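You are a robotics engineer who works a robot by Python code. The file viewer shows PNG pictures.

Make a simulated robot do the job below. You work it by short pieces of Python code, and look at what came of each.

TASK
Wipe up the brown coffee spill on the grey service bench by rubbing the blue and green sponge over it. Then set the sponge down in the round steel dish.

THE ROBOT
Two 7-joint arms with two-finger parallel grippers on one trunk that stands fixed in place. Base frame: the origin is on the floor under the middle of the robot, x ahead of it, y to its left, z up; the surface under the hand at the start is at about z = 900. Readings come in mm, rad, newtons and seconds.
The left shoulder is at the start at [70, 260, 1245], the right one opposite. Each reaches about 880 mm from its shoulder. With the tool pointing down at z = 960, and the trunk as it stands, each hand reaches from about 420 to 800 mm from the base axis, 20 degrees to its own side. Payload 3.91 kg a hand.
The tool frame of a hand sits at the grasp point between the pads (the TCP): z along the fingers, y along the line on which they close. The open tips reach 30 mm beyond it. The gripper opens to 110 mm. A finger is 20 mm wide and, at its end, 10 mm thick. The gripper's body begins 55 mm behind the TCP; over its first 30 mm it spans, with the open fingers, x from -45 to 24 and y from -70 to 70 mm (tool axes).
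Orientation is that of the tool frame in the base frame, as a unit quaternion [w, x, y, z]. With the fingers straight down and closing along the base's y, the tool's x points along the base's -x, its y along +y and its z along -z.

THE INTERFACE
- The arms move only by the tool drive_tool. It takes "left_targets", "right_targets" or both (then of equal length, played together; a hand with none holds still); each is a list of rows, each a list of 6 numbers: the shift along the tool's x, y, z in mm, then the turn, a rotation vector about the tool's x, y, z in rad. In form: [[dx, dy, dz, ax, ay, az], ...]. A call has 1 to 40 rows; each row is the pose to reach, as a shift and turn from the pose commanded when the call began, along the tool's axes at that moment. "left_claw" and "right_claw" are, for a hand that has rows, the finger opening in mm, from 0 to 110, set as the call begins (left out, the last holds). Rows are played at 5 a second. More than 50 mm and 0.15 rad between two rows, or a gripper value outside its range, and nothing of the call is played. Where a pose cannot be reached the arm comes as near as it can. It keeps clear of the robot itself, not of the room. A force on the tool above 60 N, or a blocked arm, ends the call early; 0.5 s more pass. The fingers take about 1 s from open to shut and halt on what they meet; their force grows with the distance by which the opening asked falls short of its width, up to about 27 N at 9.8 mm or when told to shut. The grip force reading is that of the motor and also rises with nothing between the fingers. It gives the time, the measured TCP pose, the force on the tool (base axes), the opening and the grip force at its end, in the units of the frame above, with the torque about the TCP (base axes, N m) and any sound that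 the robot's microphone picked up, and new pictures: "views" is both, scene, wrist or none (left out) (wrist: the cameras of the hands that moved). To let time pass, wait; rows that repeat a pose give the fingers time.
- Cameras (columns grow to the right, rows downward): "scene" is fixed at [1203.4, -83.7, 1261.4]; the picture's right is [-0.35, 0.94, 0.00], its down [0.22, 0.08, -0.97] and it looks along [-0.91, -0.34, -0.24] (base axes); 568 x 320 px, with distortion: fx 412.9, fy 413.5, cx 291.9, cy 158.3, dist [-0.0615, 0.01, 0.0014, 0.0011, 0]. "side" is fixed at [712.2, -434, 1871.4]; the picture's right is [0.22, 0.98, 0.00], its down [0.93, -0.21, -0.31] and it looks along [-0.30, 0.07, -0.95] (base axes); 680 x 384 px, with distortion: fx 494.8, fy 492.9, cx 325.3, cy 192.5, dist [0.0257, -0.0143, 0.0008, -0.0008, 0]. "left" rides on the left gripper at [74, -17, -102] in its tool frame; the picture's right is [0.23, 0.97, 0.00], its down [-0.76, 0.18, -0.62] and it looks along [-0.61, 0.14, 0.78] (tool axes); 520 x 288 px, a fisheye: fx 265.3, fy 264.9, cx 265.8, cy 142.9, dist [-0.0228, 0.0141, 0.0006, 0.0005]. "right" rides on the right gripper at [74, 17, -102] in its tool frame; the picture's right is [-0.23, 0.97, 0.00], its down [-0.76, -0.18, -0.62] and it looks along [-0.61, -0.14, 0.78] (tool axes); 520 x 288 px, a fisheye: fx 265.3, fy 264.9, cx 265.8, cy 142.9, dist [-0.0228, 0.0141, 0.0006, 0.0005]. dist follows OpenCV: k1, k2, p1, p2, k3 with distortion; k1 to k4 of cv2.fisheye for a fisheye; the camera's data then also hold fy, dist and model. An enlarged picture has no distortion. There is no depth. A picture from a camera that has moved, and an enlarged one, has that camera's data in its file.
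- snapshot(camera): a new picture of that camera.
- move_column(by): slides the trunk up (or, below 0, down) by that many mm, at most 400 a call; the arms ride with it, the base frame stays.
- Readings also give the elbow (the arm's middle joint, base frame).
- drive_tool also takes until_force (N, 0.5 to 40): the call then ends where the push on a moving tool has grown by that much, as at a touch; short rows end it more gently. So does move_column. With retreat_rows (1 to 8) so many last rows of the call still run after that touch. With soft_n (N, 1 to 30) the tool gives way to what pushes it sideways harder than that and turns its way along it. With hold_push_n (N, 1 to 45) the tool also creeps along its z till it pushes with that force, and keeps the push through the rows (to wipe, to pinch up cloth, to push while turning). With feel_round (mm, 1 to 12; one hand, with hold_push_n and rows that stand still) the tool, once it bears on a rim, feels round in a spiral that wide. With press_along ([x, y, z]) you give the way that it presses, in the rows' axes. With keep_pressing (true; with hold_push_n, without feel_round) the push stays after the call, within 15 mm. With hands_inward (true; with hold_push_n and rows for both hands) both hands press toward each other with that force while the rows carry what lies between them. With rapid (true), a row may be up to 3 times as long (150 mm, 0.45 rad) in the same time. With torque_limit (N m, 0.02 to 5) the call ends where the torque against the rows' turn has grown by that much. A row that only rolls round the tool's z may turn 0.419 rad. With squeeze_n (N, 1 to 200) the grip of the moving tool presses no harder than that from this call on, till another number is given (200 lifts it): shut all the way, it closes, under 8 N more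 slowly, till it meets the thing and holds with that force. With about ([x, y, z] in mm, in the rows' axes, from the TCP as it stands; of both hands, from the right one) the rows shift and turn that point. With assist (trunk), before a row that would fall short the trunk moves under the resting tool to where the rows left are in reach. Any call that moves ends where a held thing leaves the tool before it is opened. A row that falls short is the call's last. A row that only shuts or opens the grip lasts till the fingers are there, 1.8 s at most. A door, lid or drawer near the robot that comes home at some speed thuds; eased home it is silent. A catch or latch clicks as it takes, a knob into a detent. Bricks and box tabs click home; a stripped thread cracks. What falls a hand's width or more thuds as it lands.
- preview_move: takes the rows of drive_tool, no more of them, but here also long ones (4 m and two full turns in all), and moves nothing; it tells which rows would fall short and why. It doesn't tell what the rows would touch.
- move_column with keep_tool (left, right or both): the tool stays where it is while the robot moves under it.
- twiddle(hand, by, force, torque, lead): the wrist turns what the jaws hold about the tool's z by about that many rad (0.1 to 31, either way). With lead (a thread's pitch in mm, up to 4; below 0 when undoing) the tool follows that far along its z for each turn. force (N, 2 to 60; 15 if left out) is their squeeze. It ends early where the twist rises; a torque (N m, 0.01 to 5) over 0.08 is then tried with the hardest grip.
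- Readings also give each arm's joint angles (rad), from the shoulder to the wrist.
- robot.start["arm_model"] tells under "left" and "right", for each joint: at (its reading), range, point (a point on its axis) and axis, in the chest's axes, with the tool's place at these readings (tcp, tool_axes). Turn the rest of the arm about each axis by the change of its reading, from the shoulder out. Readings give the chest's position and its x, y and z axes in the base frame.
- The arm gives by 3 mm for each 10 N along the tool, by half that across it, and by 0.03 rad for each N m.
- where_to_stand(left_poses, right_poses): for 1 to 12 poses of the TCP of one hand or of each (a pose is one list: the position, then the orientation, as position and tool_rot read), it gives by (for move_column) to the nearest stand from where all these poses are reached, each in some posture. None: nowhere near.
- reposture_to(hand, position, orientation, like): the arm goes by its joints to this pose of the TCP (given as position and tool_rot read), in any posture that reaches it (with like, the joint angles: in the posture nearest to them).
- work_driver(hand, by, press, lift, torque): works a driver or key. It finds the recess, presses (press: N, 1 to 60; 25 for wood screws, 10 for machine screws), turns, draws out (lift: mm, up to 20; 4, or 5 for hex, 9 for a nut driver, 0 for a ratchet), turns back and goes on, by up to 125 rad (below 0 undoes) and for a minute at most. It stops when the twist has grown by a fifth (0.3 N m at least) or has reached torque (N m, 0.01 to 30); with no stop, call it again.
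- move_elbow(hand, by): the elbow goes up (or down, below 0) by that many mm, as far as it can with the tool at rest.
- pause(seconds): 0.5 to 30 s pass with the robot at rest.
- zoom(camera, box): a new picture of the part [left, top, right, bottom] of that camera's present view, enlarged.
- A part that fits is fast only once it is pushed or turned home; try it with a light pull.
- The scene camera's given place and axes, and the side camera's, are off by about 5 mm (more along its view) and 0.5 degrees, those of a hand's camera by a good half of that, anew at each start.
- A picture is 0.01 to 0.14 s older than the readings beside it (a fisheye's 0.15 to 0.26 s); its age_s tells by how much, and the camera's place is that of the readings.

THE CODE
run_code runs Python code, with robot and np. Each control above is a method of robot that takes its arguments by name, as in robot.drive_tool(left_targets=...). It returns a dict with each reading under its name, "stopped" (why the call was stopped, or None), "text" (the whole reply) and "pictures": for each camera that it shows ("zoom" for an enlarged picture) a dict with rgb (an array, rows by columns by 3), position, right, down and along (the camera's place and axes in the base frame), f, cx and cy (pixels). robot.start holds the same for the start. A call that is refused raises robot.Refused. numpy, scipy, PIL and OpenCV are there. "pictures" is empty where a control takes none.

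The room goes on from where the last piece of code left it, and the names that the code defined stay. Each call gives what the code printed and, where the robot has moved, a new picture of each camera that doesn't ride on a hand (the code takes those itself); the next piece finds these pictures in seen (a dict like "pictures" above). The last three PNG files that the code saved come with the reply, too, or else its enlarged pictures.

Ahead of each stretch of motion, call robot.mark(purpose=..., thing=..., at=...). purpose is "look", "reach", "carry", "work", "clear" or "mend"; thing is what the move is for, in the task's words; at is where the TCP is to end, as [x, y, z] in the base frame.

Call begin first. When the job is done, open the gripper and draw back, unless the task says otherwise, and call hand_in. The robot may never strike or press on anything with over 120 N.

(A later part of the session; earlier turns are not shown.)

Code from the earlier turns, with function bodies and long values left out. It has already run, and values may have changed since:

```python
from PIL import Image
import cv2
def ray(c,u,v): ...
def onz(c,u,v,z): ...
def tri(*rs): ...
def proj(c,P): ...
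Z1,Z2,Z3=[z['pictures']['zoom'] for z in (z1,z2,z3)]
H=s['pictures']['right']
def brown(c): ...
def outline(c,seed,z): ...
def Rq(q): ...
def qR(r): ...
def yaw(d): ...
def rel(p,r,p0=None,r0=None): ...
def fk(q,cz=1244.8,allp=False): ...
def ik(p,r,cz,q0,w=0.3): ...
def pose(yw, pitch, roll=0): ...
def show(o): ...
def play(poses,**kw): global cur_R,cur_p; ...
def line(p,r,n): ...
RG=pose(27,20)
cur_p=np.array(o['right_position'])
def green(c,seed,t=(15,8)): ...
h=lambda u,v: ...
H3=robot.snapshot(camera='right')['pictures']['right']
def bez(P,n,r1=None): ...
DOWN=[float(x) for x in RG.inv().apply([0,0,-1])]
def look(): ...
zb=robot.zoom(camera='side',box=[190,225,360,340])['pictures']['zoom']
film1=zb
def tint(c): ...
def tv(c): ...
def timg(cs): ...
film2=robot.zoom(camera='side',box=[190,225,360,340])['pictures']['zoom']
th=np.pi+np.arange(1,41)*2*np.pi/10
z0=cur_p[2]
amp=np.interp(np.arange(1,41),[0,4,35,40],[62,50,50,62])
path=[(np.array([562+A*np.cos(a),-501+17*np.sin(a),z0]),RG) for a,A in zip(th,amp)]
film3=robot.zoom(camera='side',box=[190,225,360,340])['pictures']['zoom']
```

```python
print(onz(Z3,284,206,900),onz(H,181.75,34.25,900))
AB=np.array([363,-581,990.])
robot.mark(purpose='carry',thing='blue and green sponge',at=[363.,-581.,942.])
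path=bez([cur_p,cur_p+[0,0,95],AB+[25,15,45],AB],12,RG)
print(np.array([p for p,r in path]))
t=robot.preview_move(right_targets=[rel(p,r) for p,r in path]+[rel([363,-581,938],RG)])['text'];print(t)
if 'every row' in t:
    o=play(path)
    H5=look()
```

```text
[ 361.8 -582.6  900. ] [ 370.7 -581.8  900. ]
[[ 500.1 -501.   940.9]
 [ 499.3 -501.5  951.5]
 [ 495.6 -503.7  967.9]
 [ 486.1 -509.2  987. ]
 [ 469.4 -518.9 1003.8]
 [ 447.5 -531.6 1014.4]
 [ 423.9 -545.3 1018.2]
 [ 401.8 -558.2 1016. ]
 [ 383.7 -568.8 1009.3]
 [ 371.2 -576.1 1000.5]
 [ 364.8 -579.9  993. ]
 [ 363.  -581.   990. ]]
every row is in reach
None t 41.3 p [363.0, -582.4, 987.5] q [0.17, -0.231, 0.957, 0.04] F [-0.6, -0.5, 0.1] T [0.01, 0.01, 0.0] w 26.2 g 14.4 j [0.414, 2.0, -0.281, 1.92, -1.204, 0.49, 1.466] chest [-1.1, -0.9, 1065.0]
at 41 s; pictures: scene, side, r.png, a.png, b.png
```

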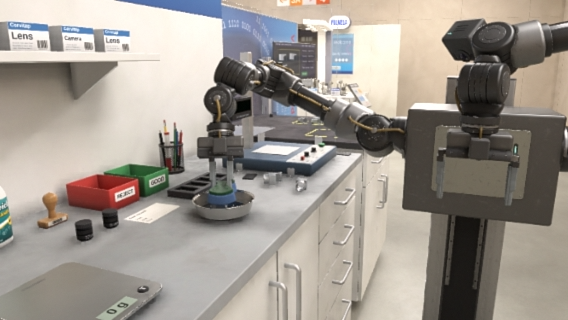

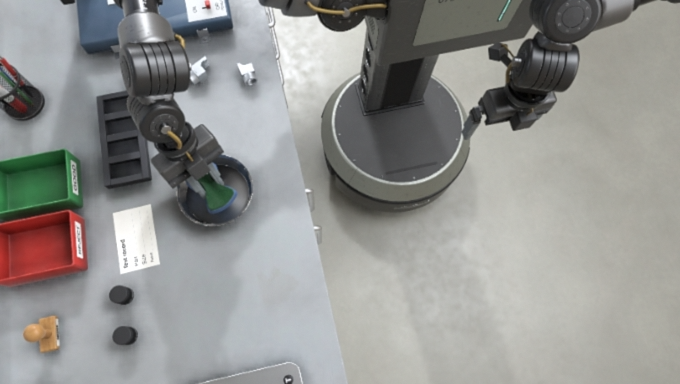

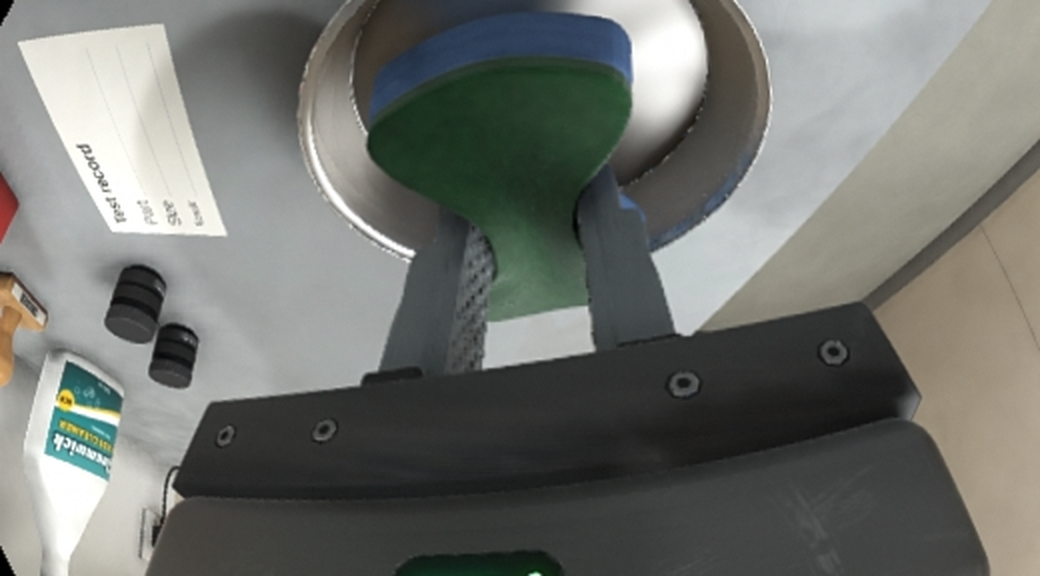

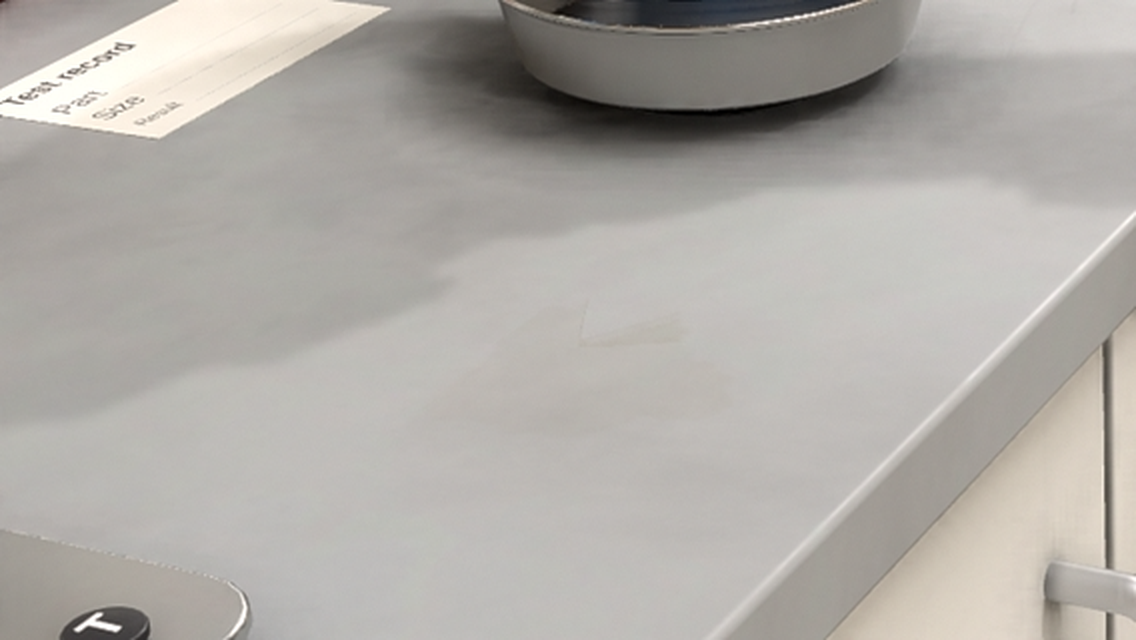

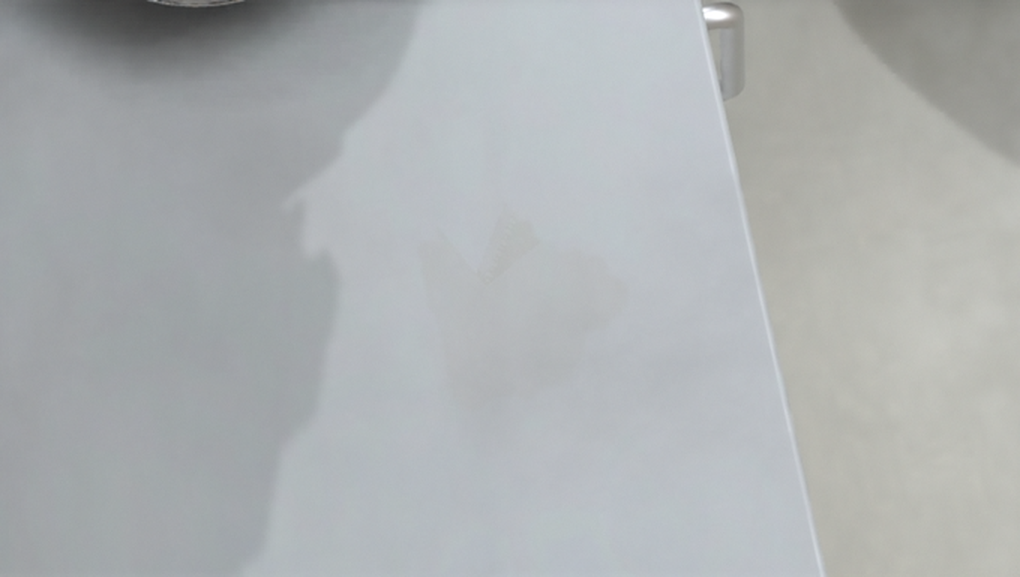

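```python
film4=robot.zoom(camera='side',box=[190,225,360,340])['pictures']['zoom']
print(tv(film4));timg([film2,film3,film4])
def circ(c,pts,z):
    P=np.array([onz(c,u/2-.25,v/2-.25,z) for u,v in pts])[:,:2]
    A=np.c_[2*P,np.ones(len(P))];x=np.linalg.lstsq(A,(P**2).sum(1),rcond=None)[0]
    return x[:2],round(np.sqrt(x[2]+x[:2]@x[:2]),1)
for z in (930,935,940): print(z,circ(H5,[(346,0),(299,105),(330,203),(408,260),(655,250),(740,186),(772,95),(738,0)],z))
print(circ(H5,[(378,2),(351,80),(362,135),(625,186),(690,125),(708,65),(690,2)],900))
for c in (H3,H5):
    g=green(c,(250,65),(8,5));P=np.array([onz(c,u,v,c['position'][2]-H3['position'][2]+930) for u,v in g])
    e=np.array([np.cos(np.radians(27)),np.sin(np.radians(27))]);n=np.array([-e[1],e[0]])
    a=P[:,:2]@e;b=P[:,:2]@n
    print(np.ptp(a),np.ptp(b),e*(a.min()+a.max())/2+n*(b.min()+b.max())/2)
Image.fromarray(robot.zoom(camera='scene',box=[170,160,275,230])['pictures']['zoom']['rgb']).resize((1136,640),Image.LANCZOS).save('a.png')
```

```text
0.018668463
930 (array([ 375.3, -571.9]), np.float64(79.8))
935 (array([ 370.8, -573.6]), np.float64(76.6))
940 (array([ 366.4, -575.3]), np.float64(73.5))
(array([ 376.1, -572.7]), np.float64(67.1))
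104.21252376472103 62.38999374229468 [ 605.5 -696.3]
96.56447473094582 55.491245419392044 [ 358.8 -583.4]
at 41 s; pictures: t.png, a.png
```

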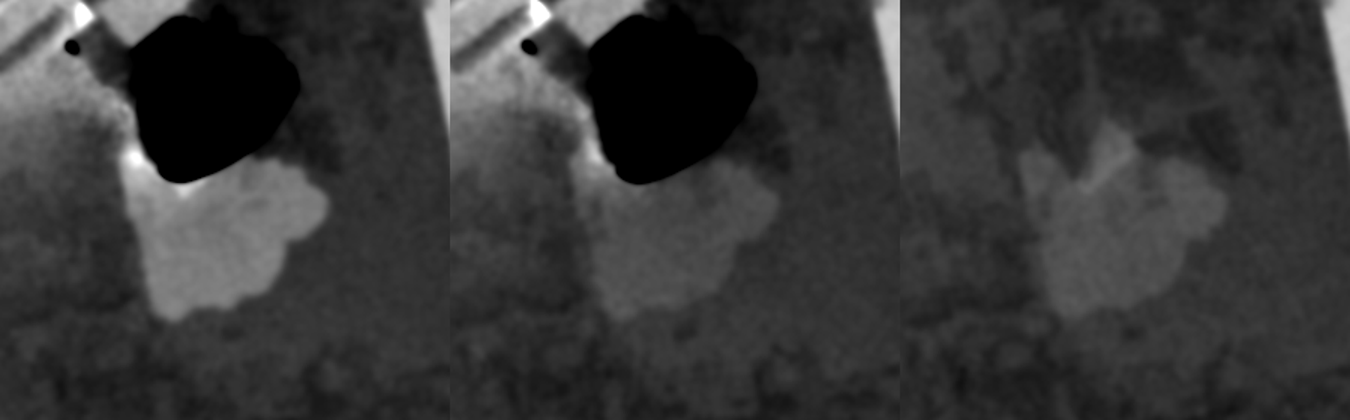

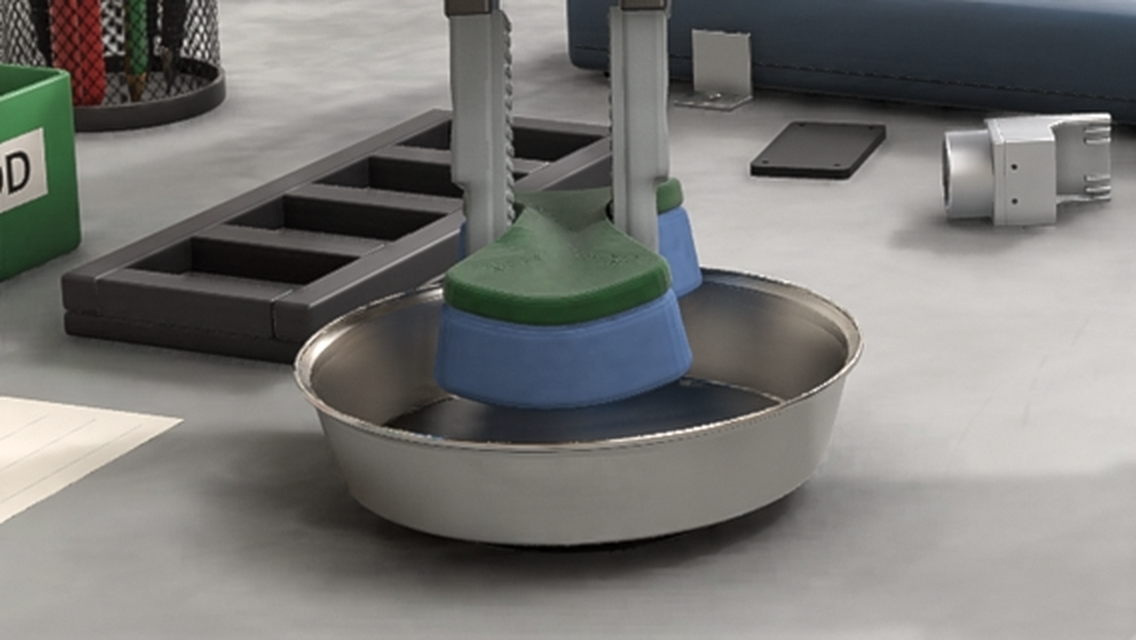

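```python
PL=np.array([365,-578,939.])
robot.mark(purpose='carry',thing='blue and green sponge',at=[365.,-578.,943.])
cur_p=np.array(o['right_position'])
path=[(cur_p+(PL-cur_p)*np.array([min(1,a*1.6),min(1,a*1.6),a]),RG) for a in np.linspace(.1,1,10)]
o=play(path,until_force=3);print(o['text'][:300])
Image.fromarray(robot.zoom(camera='scene',box=[170,160,275,230])['pictures']['zoom']['rgb']).resize((1136,640),Image.LANCZOS).save('a.png')
Image.fromarray(robot.zoom(camera='side',box=[150,130,320,250])['pictures']['zoom']['rgb']).save('b.png')
Image.fromarray(robot.snapshot(camera='right')['pictures']['right']['rgb']).resize((1040,576),Image.LANCZOS).save('r.png')
```

```text
stopped in row 8 (right hand): the force on the tool changed by as much as was asked; the commanded pose now lies on the row's line, as far along as the tool got t 43.4 p [364.1, -579.2, 958.7] q [0.17, -0.231, 0.957, 0.041] F [0.1, -0.9, 0.5] T [0.0, 0.01, 0.03] w 26.7 g 15.0 j [0.442, 1.953, -0.34, 1.955, -1.182, 0.422, 1.482] chest [-1.0, -0.9, 1065.0]
clock: 43.4
left_position: [386.8, -24.0, 1037.5]
left_tool_rot: [0.0, 0.001, 1.0, 0.0]
left_contact_force: [-0.5, -0.2, -0.6]
left_wrist_torque: [0.01, -0.01, -0.02]
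left_width: 109.9
left_grasp_force: 0.2
left_joint angles: [2.389, -0.016, -1.74, 1.833, -1.138, 0.738, -2.768]
left_elbow: [334.2, 2
at 43 s; pictures: scene, side, a.png, b.png, r.png
```

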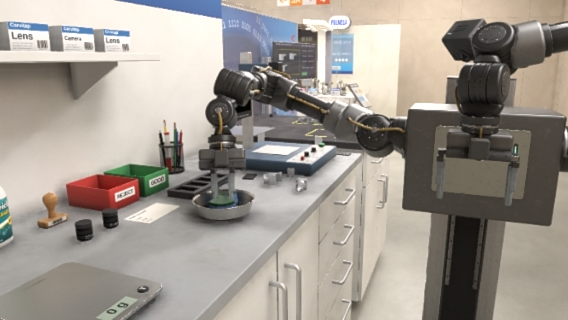

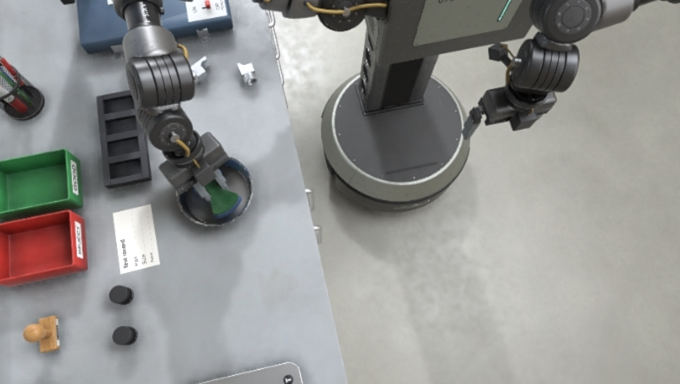

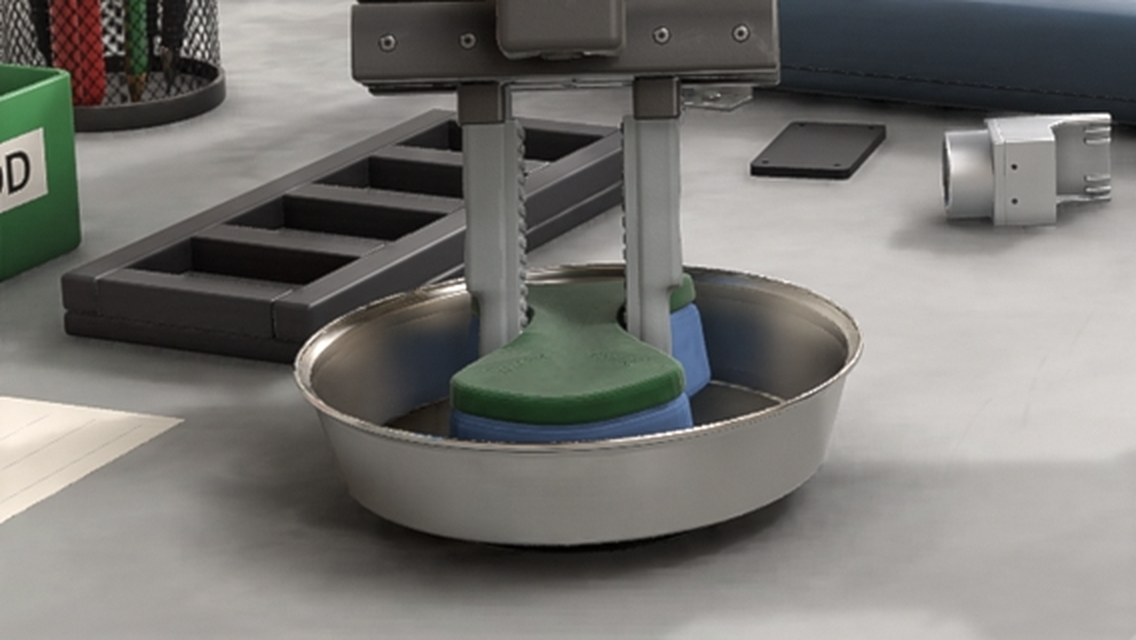

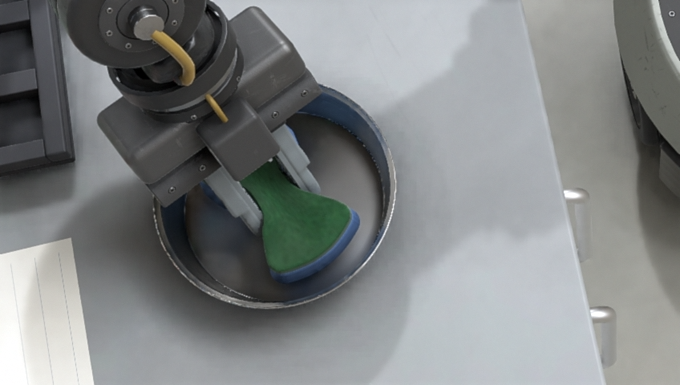

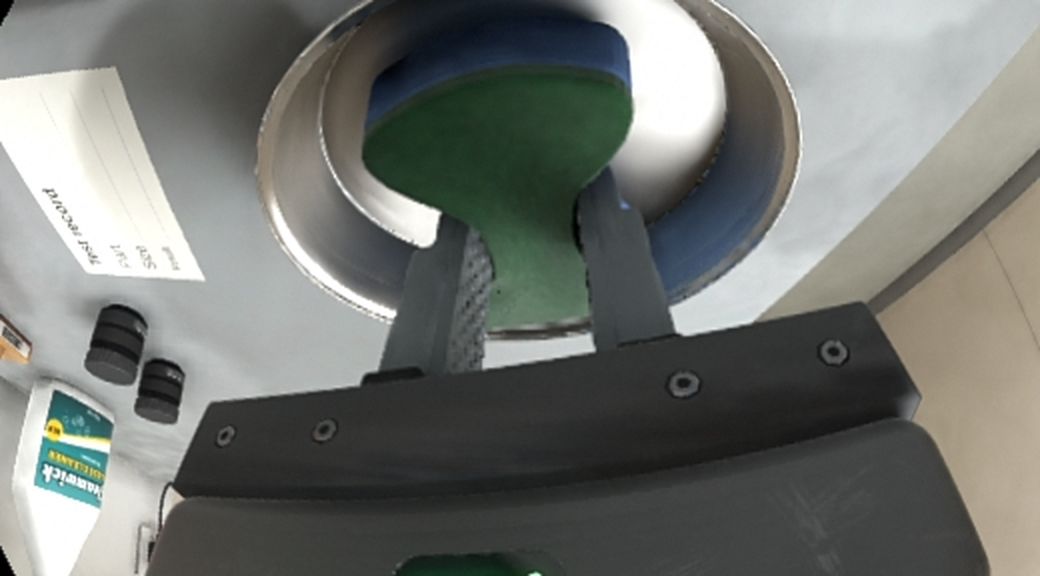

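```python
H6=robot.snapshot(camera='right')['pictures']['right']
def circ1(c,pts,z): return circ(c,[(2*u+.5,2*v+.5) for u,v in pts],z)
for z in (900,908,914,920):
    print(z,circ(H6,[(352,38),(321,115),(345,195),(420,246),(655,218),(712,162),(727,95),(705,30)],z),circ(H,[(273,62),(300,130),(370,160),(440,135),(470,65),(295,3)],z),circ1(Z3,[(184,210),(205,155),(200,268),(275,301),(350,272),(383,200),(245,121)],z))
```

```text
900 (array([ 380.1, -571.6]), np.float64(68.6)) (array([ 371. , -580.3]), np.float64(63.9)) (array([ 361.1, -583.1]), np.float64(64.1))
908 (array([ 373.1, -574. ]), np.float64(64.4)) (array([ 369.6, -577.3]), np.float64(62.3)) (array([ 364. , -581.9]), np.float64(63.6))
914 (array([ 367.8, -575.8]), np.float64(61.3)) (array([ 368.6, -575.1]), np.float64(61.0)) (array([ 366.2, -580.9]), np.float64(63.2))
920 (array([ 362.6, -577.5]), np.float64(58.1)) (array([ 367.6, -572.9]), np.float64(59.8)) (array([ 368.3, -580. ]), np.float64(62.8))
at 43 s; pictures: none, as the robot has not moved
```

```python
P1=np.array([364.1,-578.6,955.5])
END=np.array([352,-560,1085.])
robot.mark(purpose='clear',thing='blue and green sponge',at=END.tolist())
o=play([(P1,RG)]*5,right_claw=82)
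if o['right_width']<78: o=play([(P1,RG)]*3,right_claw=82)
if o['stopped'] is None and o['right_width']>76:
    o=play(bez([cur_p,cur_p+[-4,-2,70],END+[0,-10,-30],END],8,RG))
Image.fromarray(robot.zoom(camera='scene',box=[170,160,275,230])['pictures']['zoom']['rgb']).resize((1136,640),Image.LANCZOS).save('a.png')
Image.fromarray(robot.zoom(camera='side',box=[90,140,380,355])['pictures']['zoom']['rgb']).resize((1360,770),Image.LANCZOS).save('b.png')
Image.fromarray(robot.snapshot(camera='right')['pictures']['right']['rgb']).resize((1040,576),Image.LANCZOS).save('r.png')
```

```text
None t 44.5 p [364.5, -577.0, 954.3] q [0.168, -0.23, 0.958, 0.04] F [0.0, 0.1, -0.7] T [-0.01, -0.01, 0.03] w 82.3 g 0.1 j [0.442, 1.948, -0.346, 1.958, -1.182, 0.415, 1.484] chest [-0.6, -0.3, 1063.9]
None t 46.5 p [352.3, -558.3, 1083.9] q [0.168, -0.23, 0.958, 0.04] F [-0.2, 0.7, 0.5] T [0.01, -0.02, 0.03] w 82.3 g 0.1 j [0.337, 2.217, -0.122, 1.878, -1.194, 0.728, 1.515] chest [-0.6, -0.3, 1064.0]
at 47 s; pictures: scene, side, a.png, b.png, r.png
```

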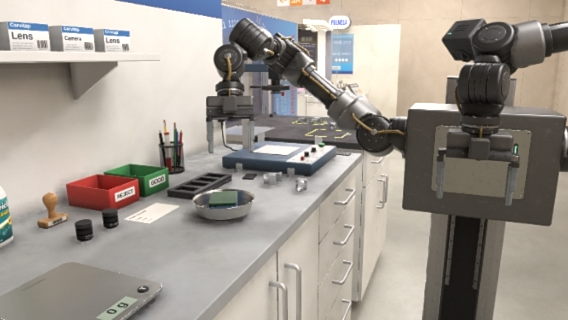

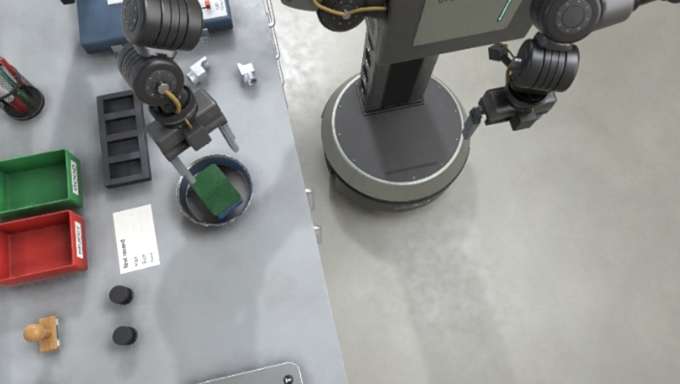

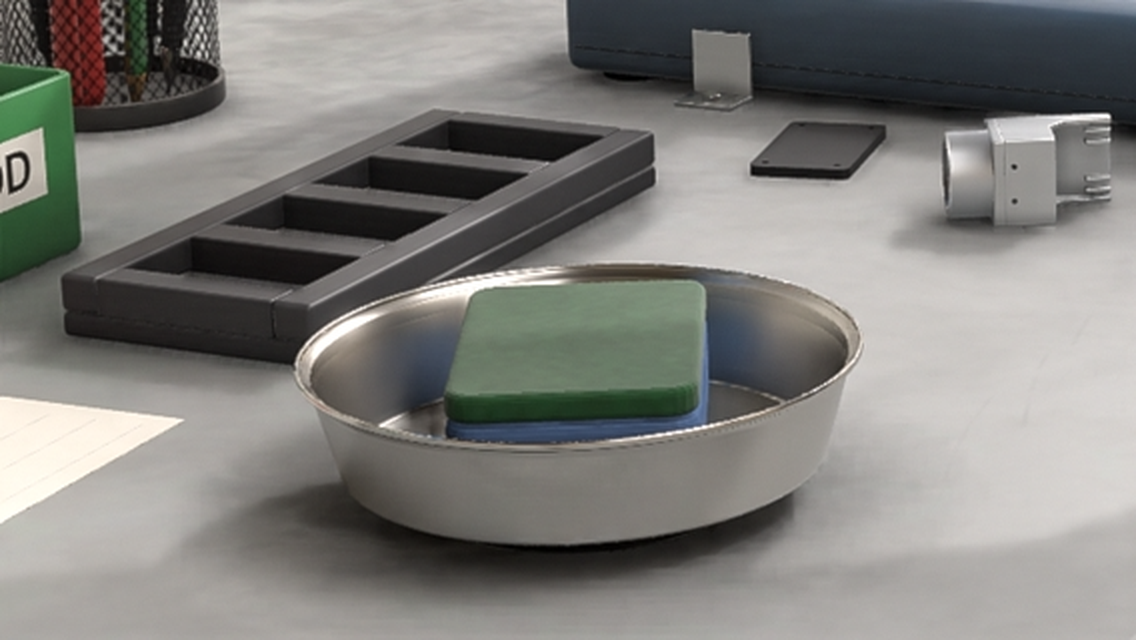

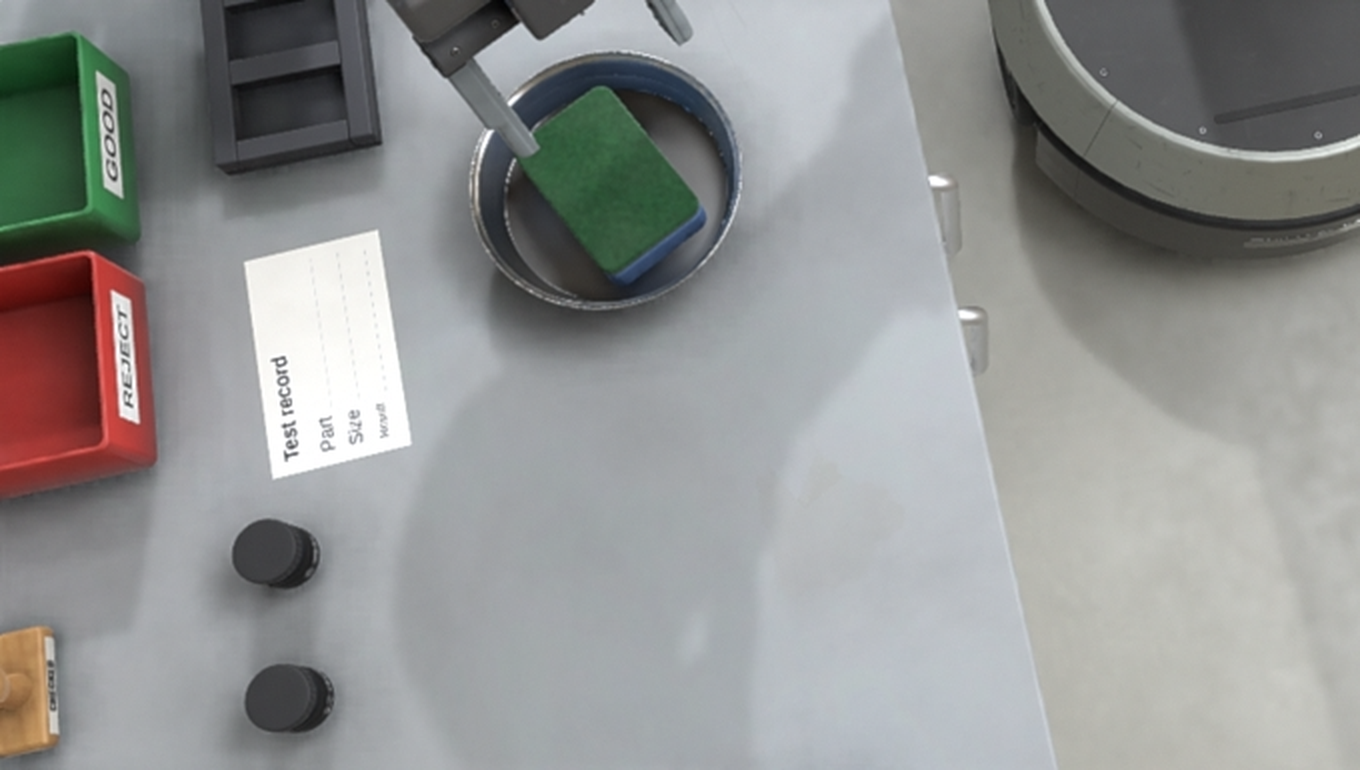

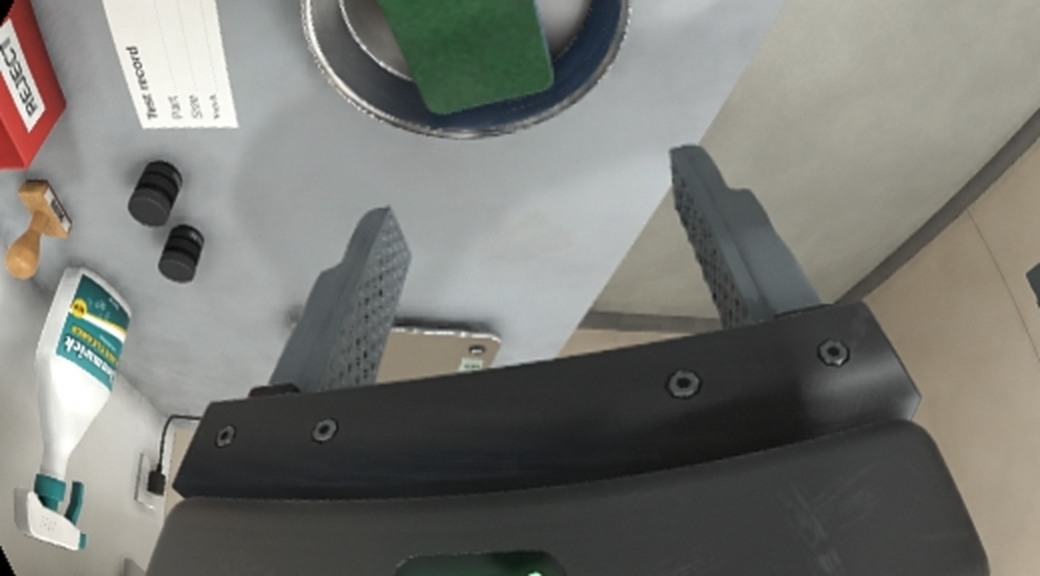

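Request:
hand_in()

```text
Handed in.
```

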